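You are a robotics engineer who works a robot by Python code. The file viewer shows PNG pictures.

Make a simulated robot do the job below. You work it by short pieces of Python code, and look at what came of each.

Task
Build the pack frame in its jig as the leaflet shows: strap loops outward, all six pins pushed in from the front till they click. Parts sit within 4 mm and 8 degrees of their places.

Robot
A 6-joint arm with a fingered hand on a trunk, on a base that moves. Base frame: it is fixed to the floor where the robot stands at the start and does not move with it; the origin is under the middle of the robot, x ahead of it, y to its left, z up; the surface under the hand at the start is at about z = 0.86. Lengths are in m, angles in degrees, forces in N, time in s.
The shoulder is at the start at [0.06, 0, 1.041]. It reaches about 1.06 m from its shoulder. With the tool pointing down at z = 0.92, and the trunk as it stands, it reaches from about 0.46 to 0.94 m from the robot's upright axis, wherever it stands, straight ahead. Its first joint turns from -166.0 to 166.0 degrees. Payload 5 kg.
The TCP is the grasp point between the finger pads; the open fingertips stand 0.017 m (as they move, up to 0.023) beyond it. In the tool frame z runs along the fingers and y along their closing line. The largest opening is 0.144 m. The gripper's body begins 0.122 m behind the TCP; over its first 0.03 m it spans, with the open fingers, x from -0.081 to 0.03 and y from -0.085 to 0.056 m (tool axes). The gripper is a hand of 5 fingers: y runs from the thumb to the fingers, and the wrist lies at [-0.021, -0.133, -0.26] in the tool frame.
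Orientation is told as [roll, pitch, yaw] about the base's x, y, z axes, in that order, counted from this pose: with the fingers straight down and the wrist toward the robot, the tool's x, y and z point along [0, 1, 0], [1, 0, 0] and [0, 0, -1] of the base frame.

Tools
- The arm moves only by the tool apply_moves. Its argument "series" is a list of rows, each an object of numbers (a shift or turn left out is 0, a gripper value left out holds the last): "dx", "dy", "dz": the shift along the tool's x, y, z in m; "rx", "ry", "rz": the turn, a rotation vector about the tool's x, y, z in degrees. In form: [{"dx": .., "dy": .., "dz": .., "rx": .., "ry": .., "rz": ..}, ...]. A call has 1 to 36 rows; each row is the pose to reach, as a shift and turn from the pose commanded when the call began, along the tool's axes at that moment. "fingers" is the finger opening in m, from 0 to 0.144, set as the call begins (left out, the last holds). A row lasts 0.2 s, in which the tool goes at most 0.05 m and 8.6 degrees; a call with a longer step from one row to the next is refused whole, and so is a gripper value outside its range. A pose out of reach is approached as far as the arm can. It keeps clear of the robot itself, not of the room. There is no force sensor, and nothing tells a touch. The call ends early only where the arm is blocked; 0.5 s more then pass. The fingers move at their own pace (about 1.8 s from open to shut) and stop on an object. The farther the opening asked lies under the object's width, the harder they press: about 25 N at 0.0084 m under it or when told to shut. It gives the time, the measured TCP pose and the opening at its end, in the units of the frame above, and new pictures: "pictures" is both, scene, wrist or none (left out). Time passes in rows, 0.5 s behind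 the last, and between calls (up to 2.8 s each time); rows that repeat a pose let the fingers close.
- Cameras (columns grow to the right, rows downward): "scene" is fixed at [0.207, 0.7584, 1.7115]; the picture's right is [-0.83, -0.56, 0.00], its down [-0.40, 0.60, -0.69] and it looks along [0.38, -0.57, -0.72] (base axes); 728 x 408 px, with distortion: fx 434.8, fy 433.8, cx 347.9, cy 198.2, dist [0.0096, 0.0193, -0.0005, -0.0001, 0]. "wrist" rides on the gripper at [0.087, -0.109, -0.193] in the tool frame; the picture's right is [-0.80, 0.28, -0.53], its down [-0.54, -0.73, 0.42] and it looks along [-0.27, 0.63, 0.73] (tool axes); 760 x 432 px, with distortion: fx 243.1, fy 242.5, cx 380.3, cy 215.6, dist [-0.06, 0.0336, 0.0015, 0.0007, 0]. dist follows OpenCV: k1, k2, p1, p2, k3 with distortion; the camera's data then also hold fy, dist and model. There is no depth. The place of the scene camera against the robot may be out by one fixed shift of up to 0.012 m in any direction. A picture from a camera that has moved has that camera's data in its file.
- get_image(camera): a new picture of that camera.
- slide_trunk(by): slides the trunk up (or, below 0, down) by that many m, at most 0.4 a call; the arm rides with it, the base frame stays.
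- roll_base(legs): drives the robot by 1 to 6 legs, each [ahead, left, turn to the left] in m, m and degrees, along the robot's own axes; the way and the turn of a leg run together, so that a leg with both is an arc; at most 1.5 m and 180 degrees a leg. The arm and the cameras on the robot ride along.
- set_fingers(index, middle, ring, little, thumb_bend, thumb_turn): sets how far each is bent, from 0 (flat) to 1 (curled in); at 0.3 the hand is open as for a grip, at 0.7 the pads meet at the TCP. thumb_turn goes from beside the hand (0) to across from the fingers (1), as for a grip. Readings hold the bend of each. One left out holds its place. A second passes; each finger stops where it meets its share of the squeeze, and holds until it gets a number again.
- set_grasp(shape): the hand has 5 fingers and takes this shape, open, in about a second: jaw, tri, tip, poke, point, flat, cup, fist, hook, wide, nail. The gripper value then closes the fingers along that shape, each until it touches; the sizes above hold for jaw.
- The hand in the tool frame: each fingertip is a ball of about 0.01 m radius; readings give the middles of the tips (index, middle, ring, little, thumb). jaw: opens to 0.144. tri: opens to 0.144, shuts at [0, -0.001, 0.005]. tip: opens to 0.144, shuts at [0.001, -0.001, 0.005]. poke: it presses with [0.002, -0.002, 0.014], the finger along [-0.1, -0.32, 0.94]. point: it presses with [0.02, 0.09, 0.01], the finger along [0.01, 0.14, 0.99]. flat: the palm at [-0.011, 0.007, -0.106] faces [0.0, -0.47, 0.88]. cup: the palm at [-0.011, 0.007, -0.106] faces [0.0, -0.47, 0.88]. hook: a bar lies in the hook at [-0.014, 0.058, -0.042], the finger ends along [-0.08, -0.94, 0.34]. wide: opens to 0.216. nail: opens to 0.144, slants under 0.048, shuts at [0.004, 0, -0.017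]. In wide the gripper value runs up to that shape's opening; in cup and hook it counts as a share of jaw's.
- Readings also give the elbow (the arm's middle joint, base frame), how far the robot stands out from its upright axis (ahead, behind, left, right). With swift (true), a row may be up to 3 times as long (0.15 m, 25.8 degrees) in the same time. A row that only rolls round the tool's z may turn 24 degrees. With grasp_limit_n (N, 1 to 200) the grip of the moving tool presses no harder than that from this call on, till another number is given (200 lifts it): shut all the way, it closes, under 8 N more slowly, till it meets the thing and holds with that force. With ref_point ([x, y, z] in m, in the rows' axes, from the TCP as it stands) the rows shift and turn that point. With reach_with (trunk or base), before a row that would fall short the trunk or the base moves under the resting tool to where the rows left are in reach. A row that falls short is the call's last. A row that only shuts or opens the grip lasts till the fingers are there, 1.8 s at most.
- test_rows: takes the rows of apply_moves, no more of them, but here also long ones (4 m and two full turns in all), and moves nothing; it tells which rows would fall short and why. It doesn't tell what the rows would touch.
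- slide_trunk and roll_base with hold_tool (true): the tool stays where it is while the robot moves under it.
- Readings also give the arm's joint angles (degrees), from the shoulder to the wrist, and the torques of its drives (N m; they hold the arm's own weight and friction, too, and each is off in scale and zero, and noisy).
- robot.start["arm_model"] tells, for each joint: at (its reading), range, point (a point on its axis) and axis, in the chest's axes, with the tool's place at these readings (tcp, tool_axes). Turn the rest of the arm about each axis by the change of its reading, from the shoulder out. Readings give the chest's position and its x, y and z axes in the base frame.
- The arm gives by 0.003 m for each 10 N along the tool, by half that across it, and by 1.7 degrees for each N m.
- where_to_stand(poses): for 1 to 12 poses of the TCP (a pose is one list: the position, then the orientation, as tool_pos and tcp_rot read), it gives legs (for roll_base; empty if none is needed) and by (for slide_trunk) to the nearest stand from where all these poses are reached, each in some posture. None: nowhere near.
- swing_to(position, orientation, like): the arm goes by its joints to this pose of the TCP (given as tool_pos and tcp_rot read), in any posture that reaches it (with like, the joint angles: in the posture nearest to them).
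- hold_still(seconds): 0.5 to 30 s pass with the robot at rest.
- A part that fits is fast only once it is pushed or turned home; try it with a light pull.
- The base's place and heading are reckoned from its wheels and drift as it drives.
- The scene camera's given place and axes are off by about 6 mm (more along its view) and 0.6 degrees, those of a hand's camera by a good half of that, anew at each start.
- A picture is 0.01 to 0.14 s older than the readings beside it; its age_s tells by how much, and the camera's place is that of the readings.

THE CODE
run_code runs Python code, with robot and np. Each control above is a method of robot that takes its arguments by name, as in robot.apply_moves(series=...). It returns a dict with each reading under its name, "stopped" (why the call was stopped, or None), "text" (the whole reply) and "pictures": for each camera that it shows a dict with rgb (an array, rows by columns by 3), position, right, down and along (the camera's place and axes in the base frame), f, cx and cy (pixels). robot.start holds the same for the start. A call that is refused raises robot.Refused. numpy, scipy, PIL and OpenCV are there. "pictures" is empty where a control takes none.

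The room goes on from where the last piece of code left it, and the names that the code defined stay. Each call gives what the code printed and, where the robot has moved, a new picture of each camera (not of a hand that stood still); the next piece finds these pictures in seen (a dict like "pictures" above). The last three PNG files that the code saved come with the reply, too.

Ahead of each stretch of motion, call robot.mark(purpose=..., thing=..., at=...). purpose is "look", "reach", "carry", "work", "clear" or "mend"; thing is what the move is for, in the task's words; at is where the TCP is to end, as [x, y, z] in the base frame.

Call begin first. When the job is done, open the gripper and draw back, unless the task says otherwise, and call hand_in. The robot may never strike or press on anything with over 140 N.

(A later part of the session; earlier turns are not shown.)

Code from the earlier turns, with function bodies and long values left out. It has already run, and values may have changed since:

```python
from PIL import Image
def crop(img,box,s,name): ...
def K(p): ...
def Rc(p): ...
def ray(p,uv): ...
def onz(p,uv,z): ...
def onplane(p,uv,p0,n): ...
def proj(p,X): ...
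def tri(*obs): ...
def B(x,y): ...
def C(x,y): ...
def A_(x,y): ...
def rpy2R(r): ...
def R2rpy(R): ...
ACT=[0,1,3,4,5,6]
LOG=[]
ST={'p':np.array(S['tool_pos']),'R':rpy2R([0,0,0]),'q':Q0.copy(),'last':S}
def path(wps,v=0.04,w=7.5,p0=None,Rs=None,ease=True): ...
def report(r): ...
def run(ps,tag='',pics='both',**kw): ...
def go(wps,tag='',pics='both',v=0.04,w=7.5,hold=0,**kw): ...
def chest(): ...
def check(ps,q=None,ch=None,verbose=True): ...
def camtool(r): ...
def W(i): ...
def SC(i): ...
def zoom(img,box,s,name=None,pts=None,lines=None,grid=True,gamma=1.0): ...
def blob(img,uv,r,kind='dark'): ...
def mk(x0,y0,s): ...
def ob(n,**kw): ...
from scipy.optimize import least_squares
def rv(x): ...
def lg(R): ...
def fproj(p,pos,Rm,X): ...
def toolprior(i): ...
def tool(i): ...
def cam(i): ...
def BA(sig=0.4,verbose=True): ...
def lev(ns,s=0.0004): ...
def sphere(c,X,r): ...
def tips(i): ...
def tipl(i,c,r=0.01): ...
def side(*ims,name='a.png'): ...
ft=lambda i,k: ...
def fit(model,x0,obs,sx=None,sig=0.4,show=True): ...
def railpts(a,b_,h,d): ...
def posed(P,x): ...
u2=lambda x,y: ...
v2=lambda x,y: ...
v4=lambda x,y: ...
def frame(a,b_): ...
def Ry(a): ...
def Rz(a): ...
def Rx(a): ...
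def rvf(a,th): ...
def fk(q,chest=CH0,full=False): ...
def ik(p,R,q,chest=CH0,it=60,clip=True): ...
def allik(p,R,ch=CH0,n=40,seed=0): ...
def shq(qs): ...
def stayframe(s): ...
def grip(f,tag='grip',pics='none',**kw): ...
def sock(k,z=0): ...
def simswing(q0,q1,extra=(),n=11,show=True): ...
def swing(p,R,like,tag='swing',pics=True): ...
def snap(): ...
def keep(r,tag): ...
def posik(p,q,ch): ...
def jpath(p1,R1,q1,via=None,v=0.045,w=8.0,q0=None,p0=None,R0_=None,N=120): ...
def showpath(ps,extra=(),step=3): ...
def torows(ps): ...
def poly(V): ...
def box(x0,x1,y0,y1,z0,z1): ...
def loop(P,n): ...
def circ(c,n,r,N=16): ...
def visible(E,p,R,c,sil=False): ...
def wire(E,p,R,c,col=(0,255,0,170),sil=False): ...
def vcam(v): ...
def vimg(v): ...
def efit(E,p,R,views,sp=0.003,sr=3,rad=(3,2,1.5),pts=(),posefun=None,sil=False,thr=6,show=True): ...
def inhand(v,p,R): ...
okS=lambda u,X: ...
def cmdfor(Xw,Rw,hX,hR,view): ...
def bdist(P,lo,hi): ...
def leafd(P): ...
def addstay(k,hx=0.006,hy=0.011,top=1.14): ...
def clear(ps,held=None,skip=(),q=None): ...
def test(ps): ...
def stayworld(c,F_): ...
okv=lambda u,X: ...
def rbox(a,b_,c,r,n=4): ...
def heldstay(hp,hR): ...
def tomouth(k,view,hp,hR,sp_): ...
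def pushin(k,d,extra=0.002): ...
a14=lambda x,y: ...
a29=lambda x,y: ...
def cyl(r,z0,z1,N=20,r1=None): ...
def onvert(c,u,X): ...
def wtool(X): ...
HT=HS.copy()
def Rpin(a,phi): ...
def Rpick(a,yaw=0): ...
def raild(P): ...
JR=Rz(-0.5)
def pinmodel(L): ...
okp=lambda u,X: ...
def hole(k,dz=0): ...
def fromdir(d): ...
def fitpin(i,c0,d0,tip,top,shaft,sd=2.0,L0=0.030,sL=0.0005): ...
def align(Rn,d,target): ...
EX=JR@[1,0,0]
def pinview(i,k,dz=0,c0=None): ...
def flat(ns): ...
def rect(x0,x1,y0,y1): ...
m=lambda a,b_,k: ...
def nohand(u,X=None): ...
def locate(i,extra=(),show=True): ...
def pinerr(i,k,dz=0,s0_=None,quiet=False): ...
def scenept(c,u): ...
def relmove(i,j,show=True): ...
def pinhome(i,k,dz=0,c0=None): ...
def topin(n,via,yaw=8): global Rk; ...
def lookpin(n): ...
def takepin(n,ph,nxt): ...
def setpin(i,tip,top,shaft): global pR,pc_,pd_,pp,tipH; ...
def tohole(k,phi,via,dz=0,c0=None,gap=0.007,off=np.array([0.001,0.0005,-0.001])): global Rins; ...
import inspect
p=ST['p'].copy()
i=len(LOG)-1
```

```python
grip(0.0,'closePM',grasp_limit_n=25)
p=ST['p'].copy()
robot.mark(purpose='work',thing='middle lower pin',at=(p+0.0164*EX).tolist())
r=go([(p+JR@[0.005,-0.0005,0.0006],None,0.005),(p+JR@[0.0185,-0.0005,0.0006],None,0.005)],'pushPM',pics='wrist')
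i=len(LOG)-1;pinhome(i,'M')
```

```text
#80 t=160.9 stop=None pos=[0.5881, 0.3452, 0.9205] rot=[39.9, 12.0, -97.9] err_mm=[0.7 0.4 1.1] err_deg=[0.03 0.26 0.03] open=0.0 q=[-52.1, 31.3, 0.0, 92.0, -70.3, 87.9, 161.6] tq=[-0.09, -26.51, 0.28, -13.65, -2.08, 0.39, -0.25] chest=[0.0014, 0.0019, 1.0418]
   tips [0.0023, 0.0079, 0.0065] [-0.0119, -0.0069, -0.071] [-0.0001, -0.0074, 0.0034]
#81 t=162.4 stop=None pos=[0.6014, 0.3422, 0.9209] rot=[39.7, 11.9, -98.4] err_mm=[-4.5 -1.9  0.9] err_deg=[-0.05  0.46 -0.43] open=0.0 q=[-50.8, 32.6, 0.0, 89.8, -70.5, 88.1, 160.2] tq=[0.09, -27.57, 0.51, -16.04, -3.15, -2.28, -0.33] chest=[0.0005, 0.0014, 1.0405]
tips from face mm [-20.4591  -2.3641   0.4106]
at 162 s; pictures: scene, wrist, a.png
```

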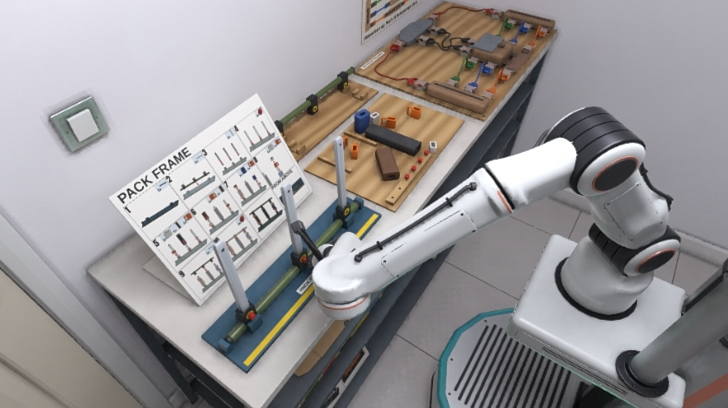

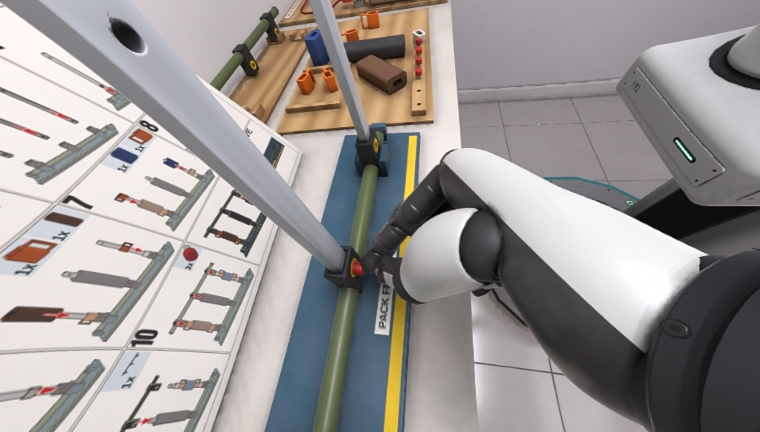

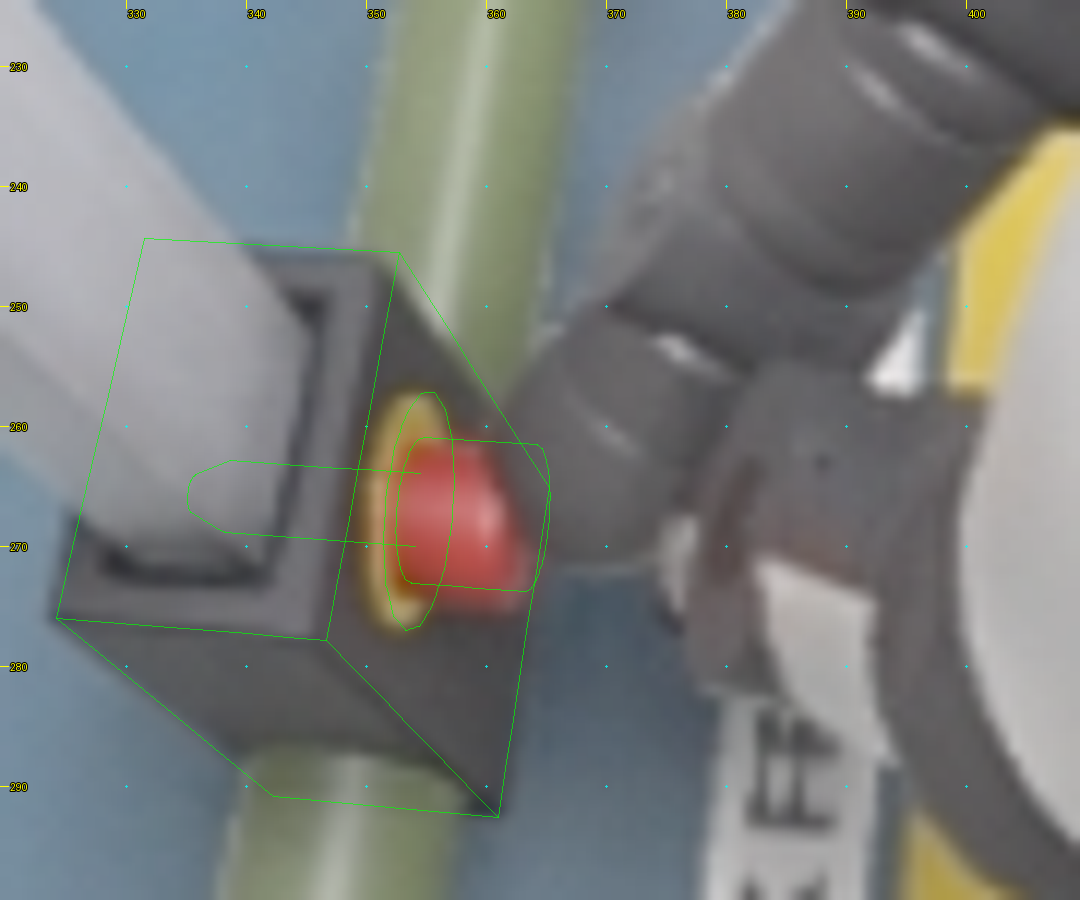

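```python
for i in (67,68,80,81): print(i,LOG[i]['r']['fingertips'],LOG[i]['r']['bend'],LOG[i]['r']['joint torques'])
def force(i,j):
    q=np.array(LOG[i]['r']['joint angles']);ch=chest();J=[]
    for k in range(7):
        d=np.zeros(7);d[k]=0.01;J.append((fk(q+d,ch)[0]-fk(q-d,ch)[0])/np.radians(0.02))
    J=np.array(J);dt=np.array(LOG[i]['r']['joint torques'])-np.array(LOG[j]['r']['joint torques'])
    w=np.array([1/.4,1/.7,0.0,1/.6,1/.12,1/.15,0.0])
    F=np.linalg.lstsq(J*w[:,None],dt*w,rcond=None)[0];return F,(J@F-dt).round(2)
print(force(81,80));print(force(68,67));print(force(63,61));print(force(77,75))
t,R=tool(81)
for k in (0,4): print(JR.T@(t+R@np.array(LOG[81]['r']['fingertips'][k])-hole('M'))*1e3)
side(zoom(W(68)['rgb'],(320,225,410,300),8,gamma=.6),zoom(W(81)['rgb'],(320,225,410,300),8,gamma=.6))
```

```text
67 [[0.0032, 0.008, 0.0062], [-0.0123, -0.0048, -0.0704], [-0.0361, -0.01, -0.0821], [-0.0502, -0.0119, -0.0901], [-0.0008, -0.0069, 0.0044]] [0.7, 0.94, 0.96, 0.98, 0.7, 1.0] [-0.22, -34.97, 1.13, -14.48, -2.23, -0.3, -0.26]
68 [[0.0018, 0.0077, 0.0061], [-0.0116, -0.0035, -0.0834], [-0.0362, -0.0065, -0.0929], [-0.0519, -0.007, -0.0999], [-0.0011, -0.0073, 0.0035]] [0.7, 1.0, 1.0, 1.0, 0.7, 1.0] [6.19, -35.55, 1.05, -16.02, -4.38, -3.11, -0.12]
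80 [[0.0023, 0.0079, 0.0065], [-0.0119, -0.0069, -0.071], [-0.035, -0.0095, -0.0817], [-0.0513, -0.0103, -0.0906], [-0.0001, -0.0074, 0.0034]] [0.7, 0.95, 0.96, 0.98, 0.7, 1.0] [-0.09, -26.51, 0.28, -13.65, -2.08, 0.39, -0.25]
81 [[0.0048, 0.0013, 0.0041], [-0.0117, -0.0039, -0.0827], [-0.0357, -0.0071, -0.0913], [-0.0517, -0.0083, -0.0983], [-0.0098, 0.0017, 0.0]] [0.71, 1.0, 1.0, 1.0, 0.7, 1.0] [0.09, -27.57, 0.51, -16.04, -3.15, -2.28, -0.33]
(array([ 8.8483,  5.8691, -2.7157]), array([-0.35,  1.49, -0.23, -0.59, -0.1 ,  0.13,  0.04]))
(array([14.1095,  2.2135, -2.3443]), array([-0.4 ,  1.19,  0.08, -0.09, -0.14,  0.07,  0.08]))
(array([13.7419,  1.2978, -6.2764]), array([-0.43,  1.47, -0.13, -0.35, -0.15,  0.09, -0.18]))
(array([ 1.655 , -0.3701,  0.9186]), array([ 0.02, -0.31, -0.17,  0.32,  0.  , -0.03,  0.04]))
[-17.1732  -5.0647   3.1529]
[-30.7673  -2.2583  -2.9672]
at 162 s; pictures: a.png
```

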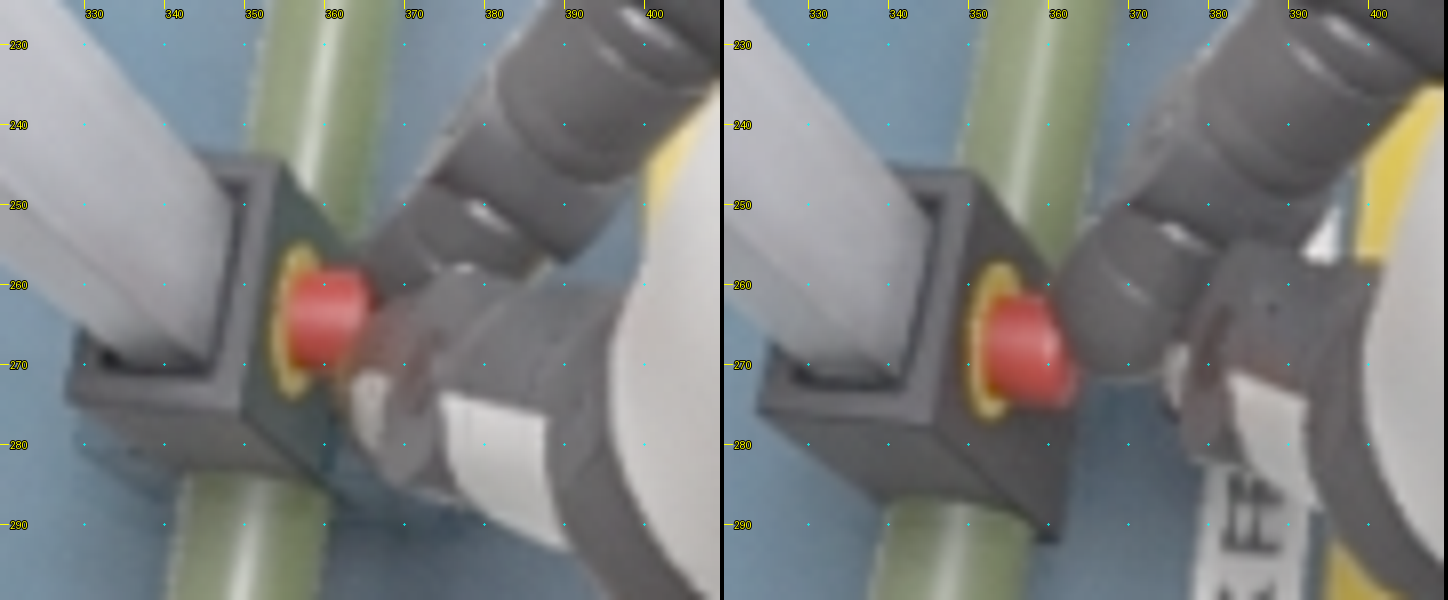

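```python
p=ST['p'].copy()
r=go([(p+JR@[0.006,0.0035,-0.0015],None,0.003)],'pushPM2',pics='wrist')
i=len(LOG)-1;pinhome(i,'M');print(force(i,80),r['fingertips'])
side(zoom(W(81)['rgb'],(320,225,410,300),8,gamma=.6),zoom(W(i)['rgb'],(320,225,410,300),8,gamma=.6))
```

```text
#82 t=163.5 stop=None pos=[0.6024, 0.3451, 0.9197] rot=[39.7, 11.8, -98.8] err_mm=[-9.6 -2.4  1.2] err_deg=[-0.14  0.48 -0.83] open=0.0 q=[-50.8, 33.4, 0.0, 88.6, -70.4, 88.8, 159.6] tq=[3.2, -28.99, 0.57, -20.13, -5.49, -4.67, -0.2] chest=[0.0004, 0.0004, 1.0415]
tips from face mm [-18.7553   0.746   -0.5604]
(array([21.1763,  8.3055, -2.775 ]), array([-0.53,  1.78, -0.29, -0.28, -0.16,  0.15,  0.16])) [[0.004, -0.0008, 0.0041], [-0.0138, -0.0032, -0.0829], [-0.0352, -0.0065, -0.093], [-0.0528, -0.0072, -0.0995], [-0.0116, 0.0027, -0.001]]
at 164 s; pictures: scene, wrist, a.png
```

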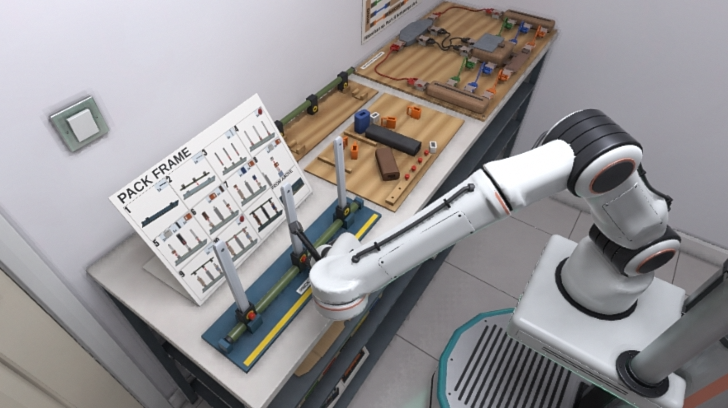

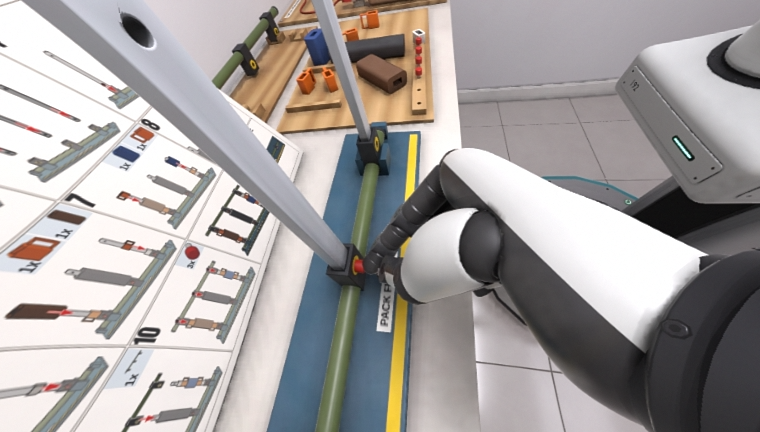

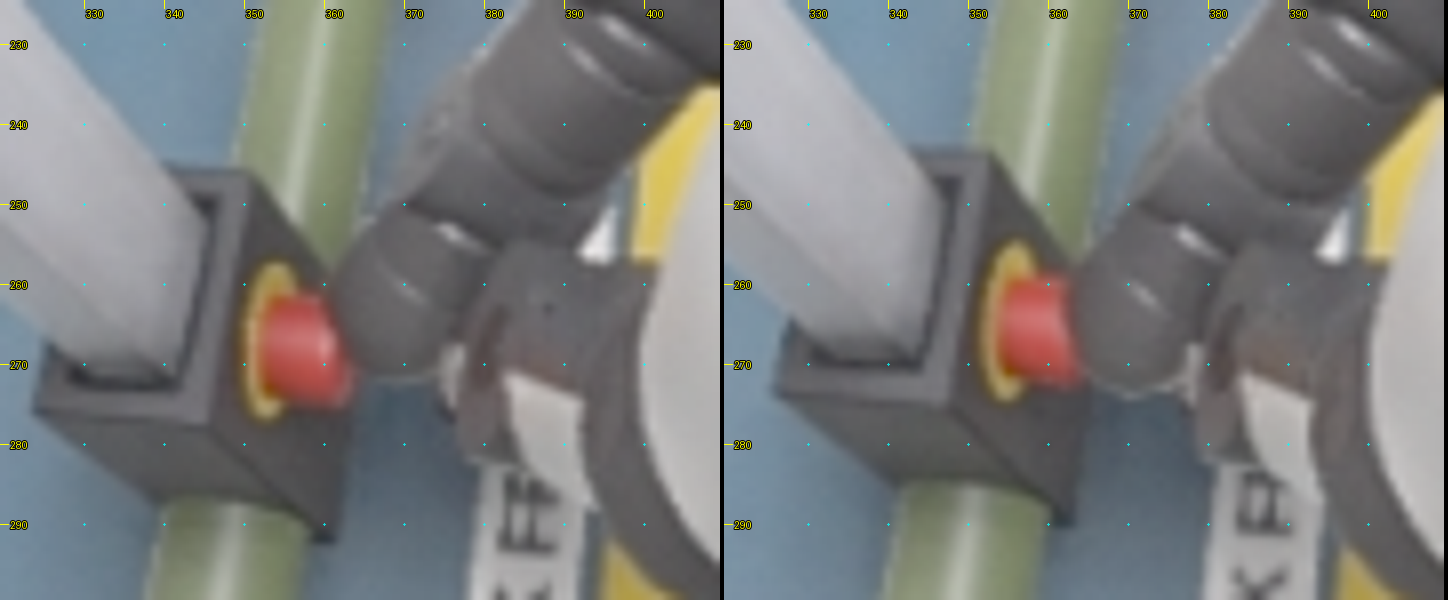

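```python
robot.mark(purpose='clear',thing='middle lower pin',at=(ST['p']-0.04*EX).tolist())
r=go([(ST['p']-0.04*EX,None,0.015)],'offPM',pics='wrist',fingers=0.024)
i=len(LOG)-1;pinhome(i,'M');print(r['fingertips'])
im1=Image.open('a.png').copy();im1.save('b.png')
ph=topin(2,[[0.53,0.30,1.02],[0.55,-0.04,1.03]])
```

```text
#83 t=164.8 stop=None pos=[0.5712, 0.3479, 0.9191] rot=[40.2, 12.0, -97.7] err_mm=[-0.8  0.   0.6] err_deg=[-0.02 -0.03  0.16] open=0.0256 q=[-53.6, 30.2, 0.0, 93.9, -70.2, 88.1, 163.2] tq=[0.44, -26.56, 0.32, -13.45, -2.01, 0.39, -0.31] chest=[0.0002, 0.0013, 1.0414]
tips from face mm [-50.4712   3.2437  -1.515 ]
[[0.0013, 0.0221, 0.0059], [-0.0124, -0.0044, -0.0675], [-0.035, -0.0104, -0.0799], [-0.0512, -0.0112, -0.089], [0.0001, -0.0234, 0.0048]]
rows 18 ikerr 0.0 qend [ -19.    5.    0.  136. -114.   55.   64.] maxstep 7.0 clear(d,row,sphere) {'table': (0.038, 17, 2), 'rail': (0.039, 0, 2), 'tray': (0.006, 17, 2), 'stayM': (0.045, 0, 2), 'stayR': (0.056, 6, 3)}
every row is in reach
#84 t=169.0 stop=None pos=[0.5706, -0.0423, 0.9238] rot=[-49.7, -5.5, 7.9] err_mm=[-1.9 -1.2  1.4] err_deg=[-0.37  0.19 -0.1 ] open=0.0259 q=[-19.6, 4.9, 0.0, 136.3, -113.6, 55.3, 62.8] tq=[-0.03, -17.67, 0.71, -13.09, -1.55, 1.42, 0.11] chest=[0.0002, 0.0016, 1.0408]
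efit [(84, 26, 0.18)] d [-0.8 -0.7  0.1] [-0.01  0.01 -0.  ] sd [0.5  0.62 0.3 ] [0.15 0.15 0.15] []
pin in tool [ 0.0219 -0.0024  0.0232]
at 169 s; pictures: scene, wrist, b.png, a.png
```

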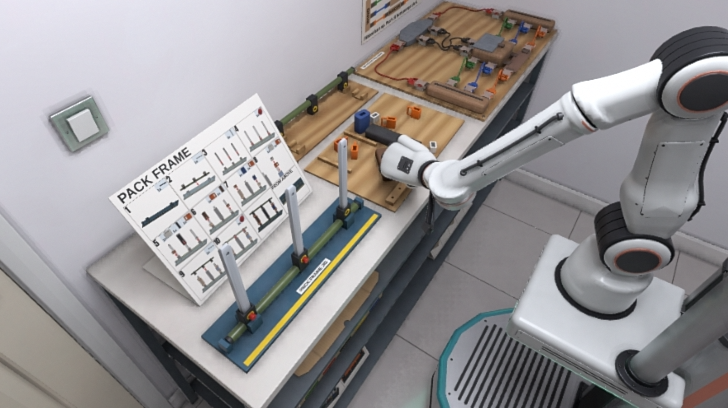

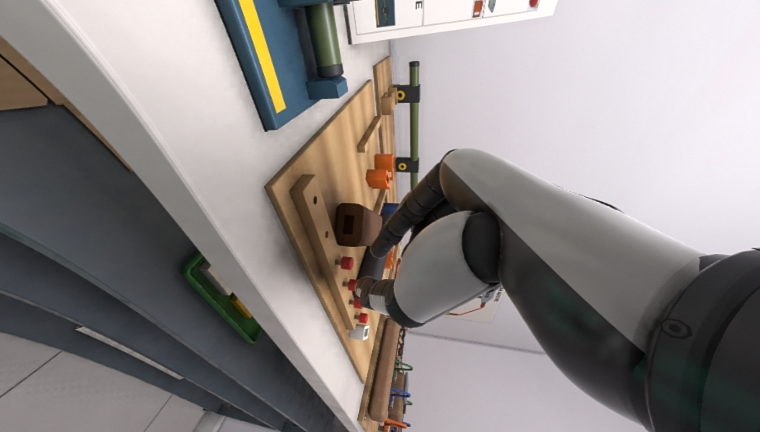

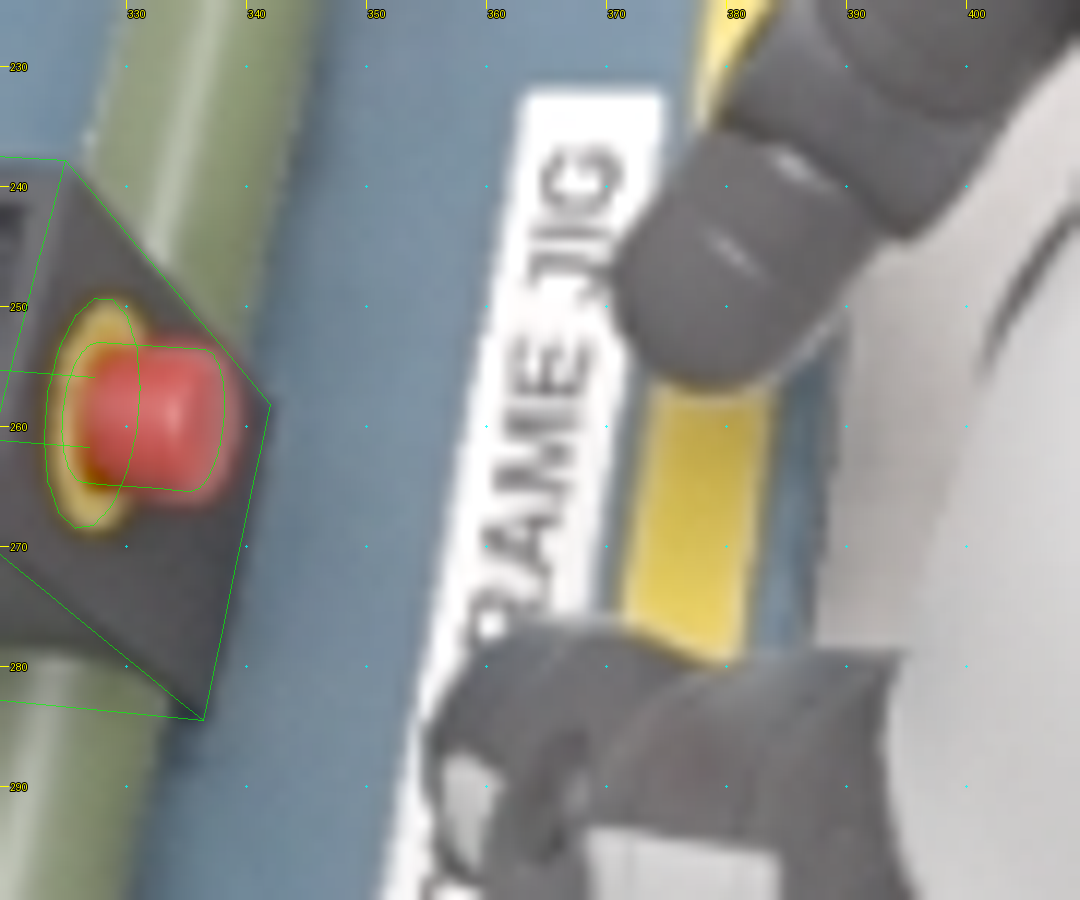

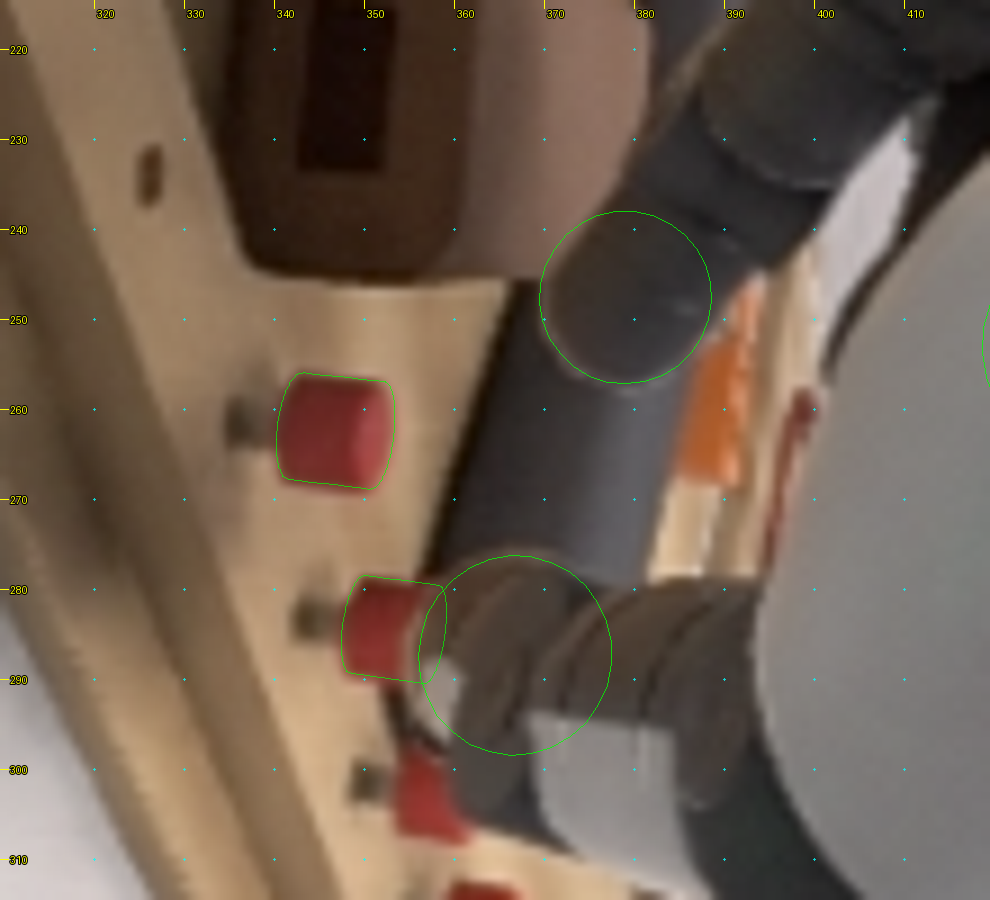

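```python
ok=takepin(2,ph,hole('R'))
```

```text
#85 t=170.3 stop=None pos=[0.5726, -0.0401, 0.9083] rot=[-49.6, -8.2, 7.7] err_mm=[-0.6  1.2 14.8] err_deg=[-0.23 -2.35 -0.46] open=0.0249 q=[-19.9, 8.0, 0.0, 137.1, -119.6, 57.6, 70.3] tq=[-2.54, -2.55, 0.37, -1.96, 1.41, -4.06, 0.85] chest=[-0.0012, 0.001, 1.0406]
efit [(85, 13, 0.25)] d [ 0.6  0.7 -0.1] [-0.01 -0.02  0.  ] sd [0.61 0.71 0.33] [0.3 0.3 0.3] []
off centre mm [ 9.3438 -3.2841  9.3063]
efit [(85, 18, 0.23)] d [-0.3 -0.  -0.1] [-0.01 -0.    0.  ] sd [0.52 0.64 0.29] [0.15 0.15 0.15] []
pin in tool [ 0.0094 -0.0037  0.0135]
at 170 s; pictures: scene, wrist, a.png
```

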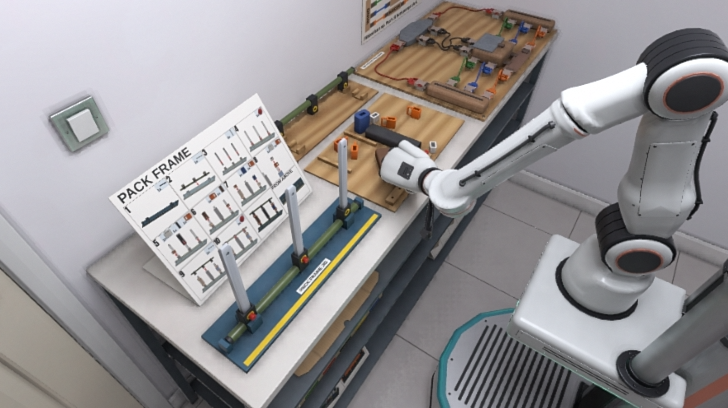

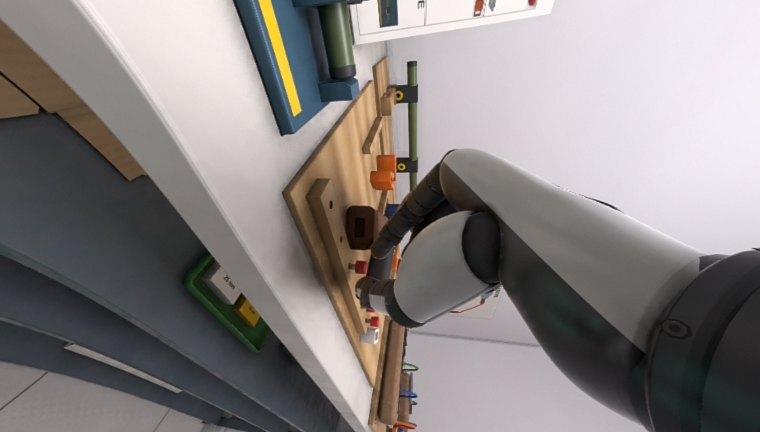

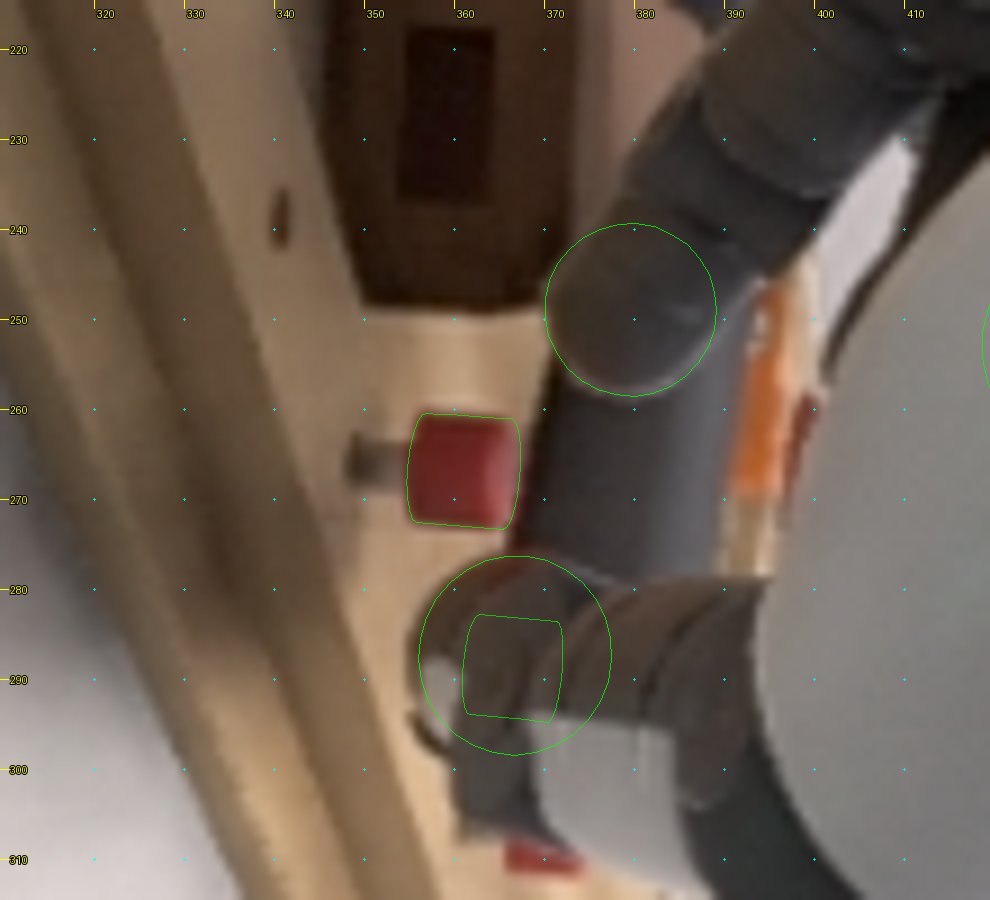

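```python
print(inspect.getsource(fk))
print(force(85,84))
for i in (84,85,71): print(LOG[i]['r']['fingertips'],LOG[i]['r']['bend'])
t,R=tool(85)
for k in range(5): print(t+R@np.array(LOG[85]['r']['fingertips'][k]))
print(HT)
zoom(SC(85)['rgb'],(350,110,470,220),9,'a.png',gamma=.8)
side(zoom(W(84)['rgb'],(300,170,440,350),5,gamma=.6),zoom(W(85)['rgb'],(300,170,440,350),5,gamma=.6),name='b.png')
```

```text
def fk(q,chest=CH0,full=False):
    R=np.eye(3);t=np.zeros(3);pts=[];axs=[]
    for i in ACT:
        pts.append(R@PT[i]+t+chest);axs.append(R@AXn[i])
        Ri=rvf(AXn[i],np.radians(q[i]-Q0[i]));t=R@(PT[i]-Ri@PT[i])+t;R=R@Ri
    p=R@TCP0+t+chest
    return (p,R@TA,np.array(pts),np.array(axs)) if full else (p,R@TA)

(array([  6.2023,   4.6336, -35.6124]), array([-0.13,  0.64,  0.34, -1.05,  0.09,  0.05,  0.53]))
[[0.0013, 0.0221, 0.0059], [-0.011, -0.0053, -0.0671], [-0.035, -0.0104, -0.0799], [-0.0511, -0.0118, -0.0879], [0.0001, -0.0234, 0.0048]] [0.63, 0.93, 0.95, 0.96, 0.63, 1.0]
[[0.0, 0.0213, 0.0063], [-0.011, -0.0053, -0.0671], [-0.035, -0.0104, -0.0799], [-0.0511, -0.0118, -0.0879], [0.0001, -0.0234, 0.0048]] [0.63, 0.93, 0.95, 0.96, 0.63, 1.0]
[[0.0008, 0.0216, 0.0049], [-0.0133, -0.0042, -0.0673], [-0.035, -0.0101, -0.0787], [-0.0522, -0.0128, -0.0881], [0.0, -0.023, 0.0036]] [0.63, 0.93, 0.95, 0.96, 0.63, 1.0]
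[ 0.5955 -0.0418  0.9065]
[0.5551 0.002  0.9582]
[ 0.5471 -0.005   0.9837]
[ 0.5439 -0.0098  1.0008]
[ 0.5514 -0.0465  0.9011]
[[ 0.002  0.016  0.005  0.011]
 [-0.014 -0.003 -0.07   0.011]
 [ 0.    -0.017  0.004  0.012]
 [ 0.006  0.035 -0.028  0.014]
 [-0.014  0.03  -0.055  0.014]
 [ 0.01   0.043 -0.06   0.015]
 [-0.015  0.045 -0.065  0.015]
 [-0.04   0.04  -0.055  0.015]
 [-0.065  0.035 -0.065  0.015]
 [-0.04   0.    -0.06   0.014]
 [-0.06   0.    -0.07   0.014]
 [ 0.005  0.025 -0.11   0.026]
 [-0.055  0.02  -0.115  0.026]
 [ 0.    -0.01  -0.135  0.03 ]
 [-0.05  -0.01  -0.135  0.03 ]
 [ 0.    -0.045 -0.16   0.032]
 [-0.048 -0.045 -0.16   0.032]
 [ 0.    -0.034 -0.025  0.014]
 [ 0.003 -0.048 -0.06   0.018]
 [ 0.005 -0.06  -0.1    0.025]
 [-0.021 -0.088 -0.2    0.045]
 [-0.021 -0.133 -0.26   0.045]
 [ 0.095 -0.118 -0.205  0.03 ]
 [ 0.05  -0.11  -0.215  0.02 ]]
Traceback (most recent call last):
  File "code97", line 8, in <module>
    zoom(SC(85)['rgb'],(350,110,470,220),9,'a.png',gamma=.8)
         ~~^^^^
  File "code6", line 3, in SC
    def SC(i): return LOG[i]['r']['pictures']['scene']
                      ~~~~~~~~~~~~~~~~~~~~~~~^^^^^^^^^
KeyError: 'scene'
at 170 s; pictures: none, as the robot has not moved
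```

```python
q=np.array(LOG[85]['r']['joint angles']);p_,R_,pts,axs=fk(q,chest(),True)
dt=-(np.array(LOG[85]['r']['joint torques'])-np.array(LOG[84]['r']['joint torques']))[ACT]
sg=np.array([.4,.9,.7,.15,.15,.08])
for z in (0.896,0.9,0.92,0.95):
    def res(x):
        P=np.array([x[0],x[1],z]);return (np.array([a@np.cross(P-o,x[2:]) for o,a in zip(pts,axs)])-dt)/sg
    s=least_squares(res,[0.6,0,0,0,30.]);print(z,s.x.round(3),s.fun.round(1),'tool',R.T@(np.array([s.x[0],s.x[1],z])-t))
zoom(seen['scene']['rgb'],(350,110,470,220),9,'a.png',gamma=.8)
side(zoom(W(84)['rgb'],(300,170,440,350),5,gamma=.6),zoom(W(85)['rgb'],(300,170,440,350),5,gamma=.6),name='b.png')
```

```text
0.896 [ 0.594 -0.034 -4.944 -4.523 33.636] [ 0.2 -0.6  0.8 -0.4 -0.1  0.1] tool [0.0132 0.0192 0.0068]
0.9 [ 0.593 -0.034 -4.944 -4.523 33.636] [ 0.2 -0.6  0.8 -0.4 -0.1  0.1] tool [0.0098 0.0191 0.0045]
0.92 [ 0.59  -0.037 -4.944 -4.523 33.636] [ 0.2 -0.6  0.8 -0.4 -0.1  0.1] tool [-0.0071  0.0187 -0.0069]
0.95 [ 0.586 -0.041 -4.944 -4.523 33.636] [ 0.2 -0.6  0.8 -0.4 -0.1  0.1] tool [-0.0325  0.0181 -0.024 ]
at 170 s; pictures: a.png, b.png
```

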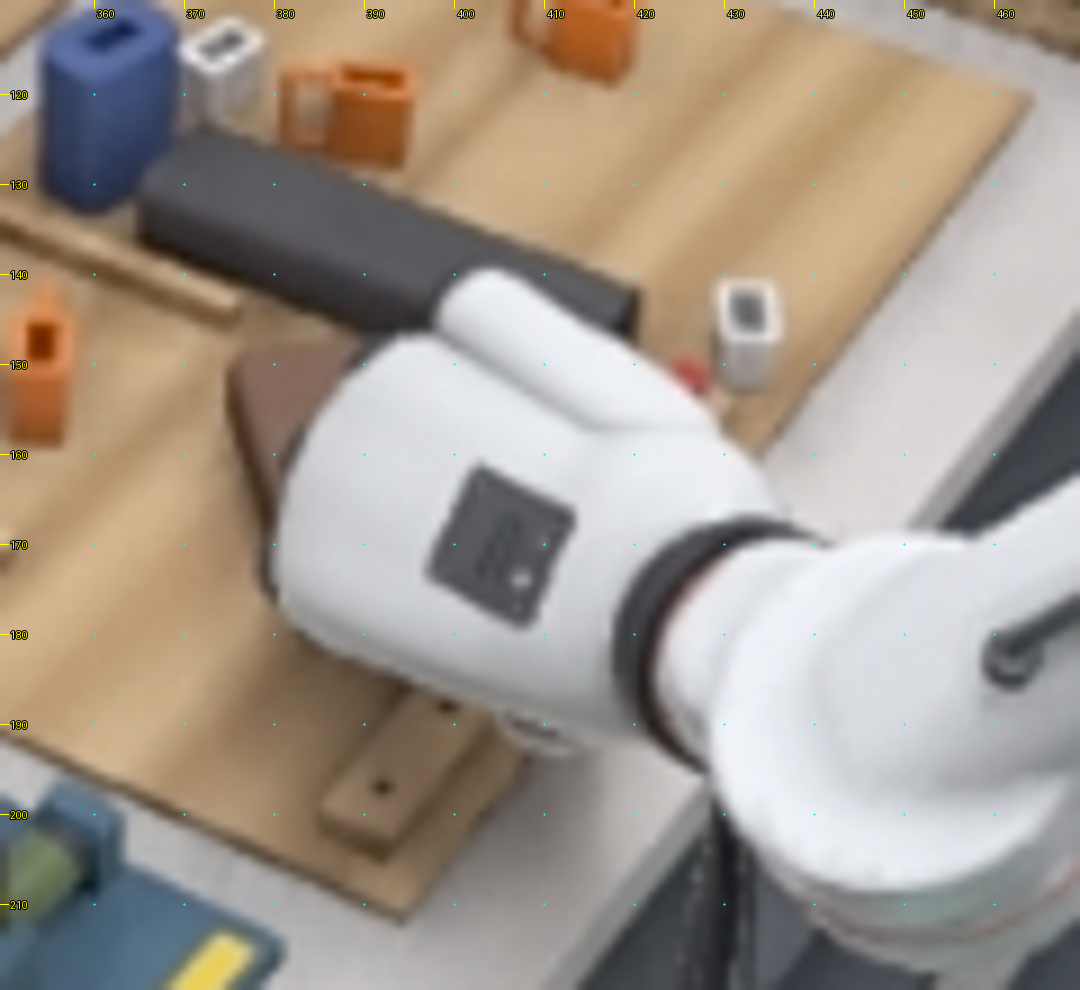

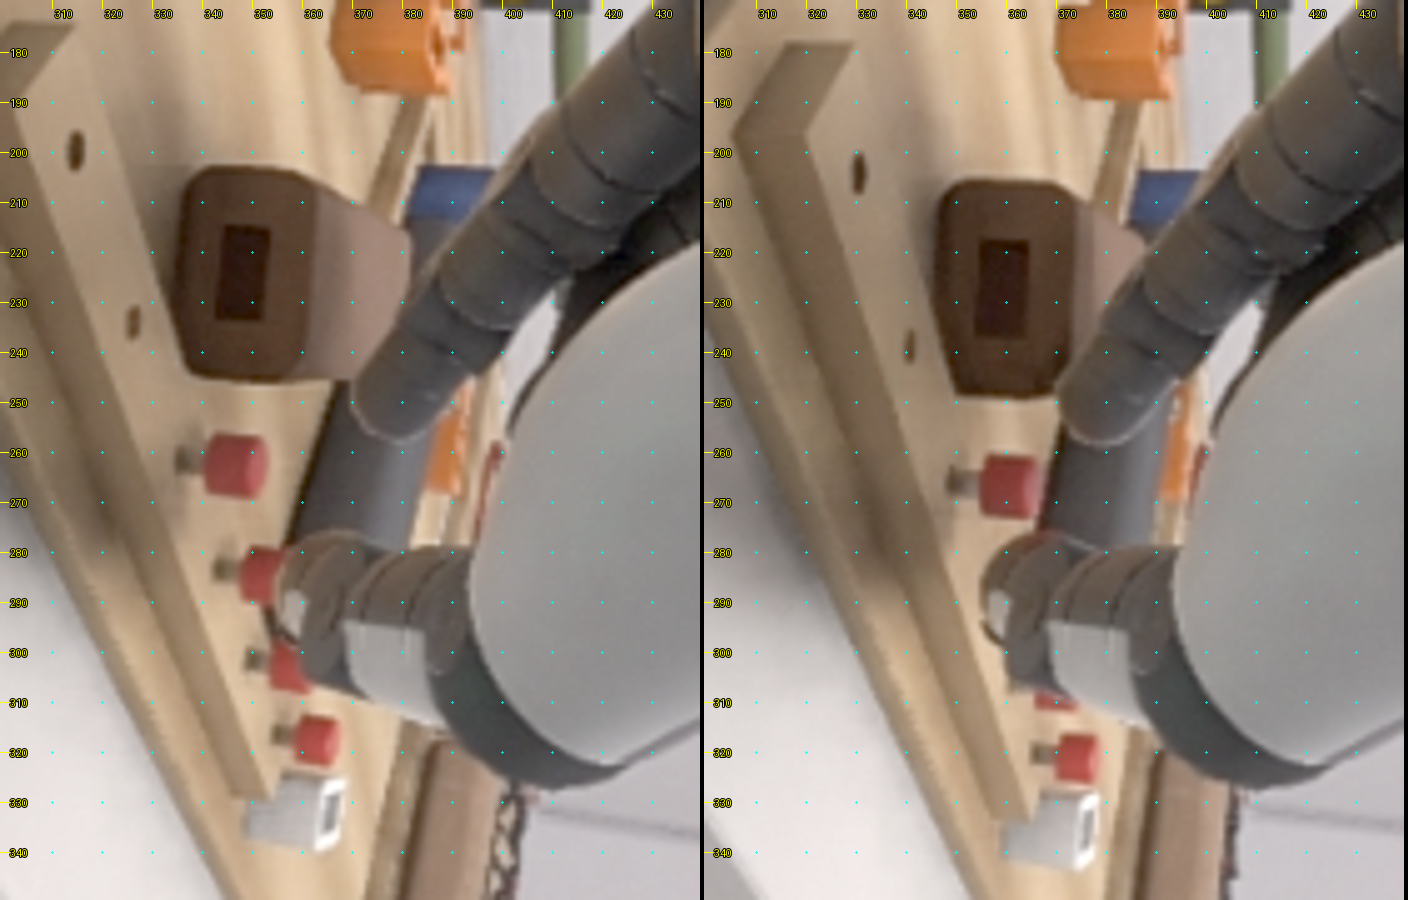

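```python
print([ (i,LOG[i].get('tag')) for i in range(len(LOG)) if 'wrist' in LOG[i]['r']['pictures']])
m=mk(300,170,5)
b84=[m(225,226),m(270,229),m(262,319),m(214,316)]
b85=[m(980-704,240),m(1029-704,242),m(1023-704,338),m(974-704,336)]
for a,b_ in zip(b84,b85): print(tri((cam(84),a),(cam(85),b_)))
zoom(W(74)['rgb'],(270,5,440,115),8,'a.png',gamma=.7)
zoom(SC(74)['rgb'],(330,95,450,200),10,'b.png',gamma=.7)
```

```text
[(0, 'start'), (1, 'way1'), (2, 'way2'), (4, 'overrail'), (6, 'grip'), (7, 'lift'), (8, 'carry1'), (9, 'overjig'), (10, 'railin'), (11, 'railin2'), (12, 'railin3'), (14, 'railfree'), (15, 'overA'), (17, 'grip'), (18, 'liftA'), (19, 'toL'), (20, 'mouthL'), (21, 'inL'), (23, 'overB'), (25, 'grip'), (26, 'liftB'), (27, 'downB2'), (28, 'offB'), (29, 'downB3'), (30, 'gripB'), (31, 'tryB'), (36, 'nailopen'), (37, 'downB4'), (39, 'nailB'), (40, 'tryB2'), (41, 'liftB2'), (42, 'toM'), (43, 'mouthM'), (44, 'inM'), (46, 'overC'), (48, 'nailC'), (49, 'tryC'), (50, 'toR'), (51, 'mouthR'), (52, 'inR'), (56, 'nearP1'), (57, 'atP1'), (58, 'gripP1'), (59, 'liftP1'), (60, 'prePinL'), (61, 'mouthPL'), (62, 'inPL'), (63, 'inPL2'), (66, 'behindPL'), (68, 'pushPL'), (69, 'offPL'), (70, 'nearP2'), (71, 'atP2'), (73, 'liftP'), (74, 'prePinM'), (75, 'mouthPM'), (76, 'inPM'), (77, 'inPM2'), (79, 'behindPM'), (81, 'pushPM'), (82, 'pushPM2'), (83, 'offPM'), (84, 'nearP3'), (85, 'atP3')]
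(array([ 0.6282, -0.0288,  0.8737]), [array([ 0.1, -0.7]), array([-0. ,  0.7])])
(array([ 0.6232, -0.0245,  0.8868]), [array([ 0.1, -0.7]), array([-0. ,  0.7])])
(array([ 0.6116, -0.0422,  0.8854]), [array([ 0. , -0.3]), array([-0. ,  0.3])])
(array([ 0.6099, -0.0407,  0.8748]), [array([ 0.1, -0.3]), array([-0. ,  0.3])])
at 170 s; pictures: a.png, b.png
```

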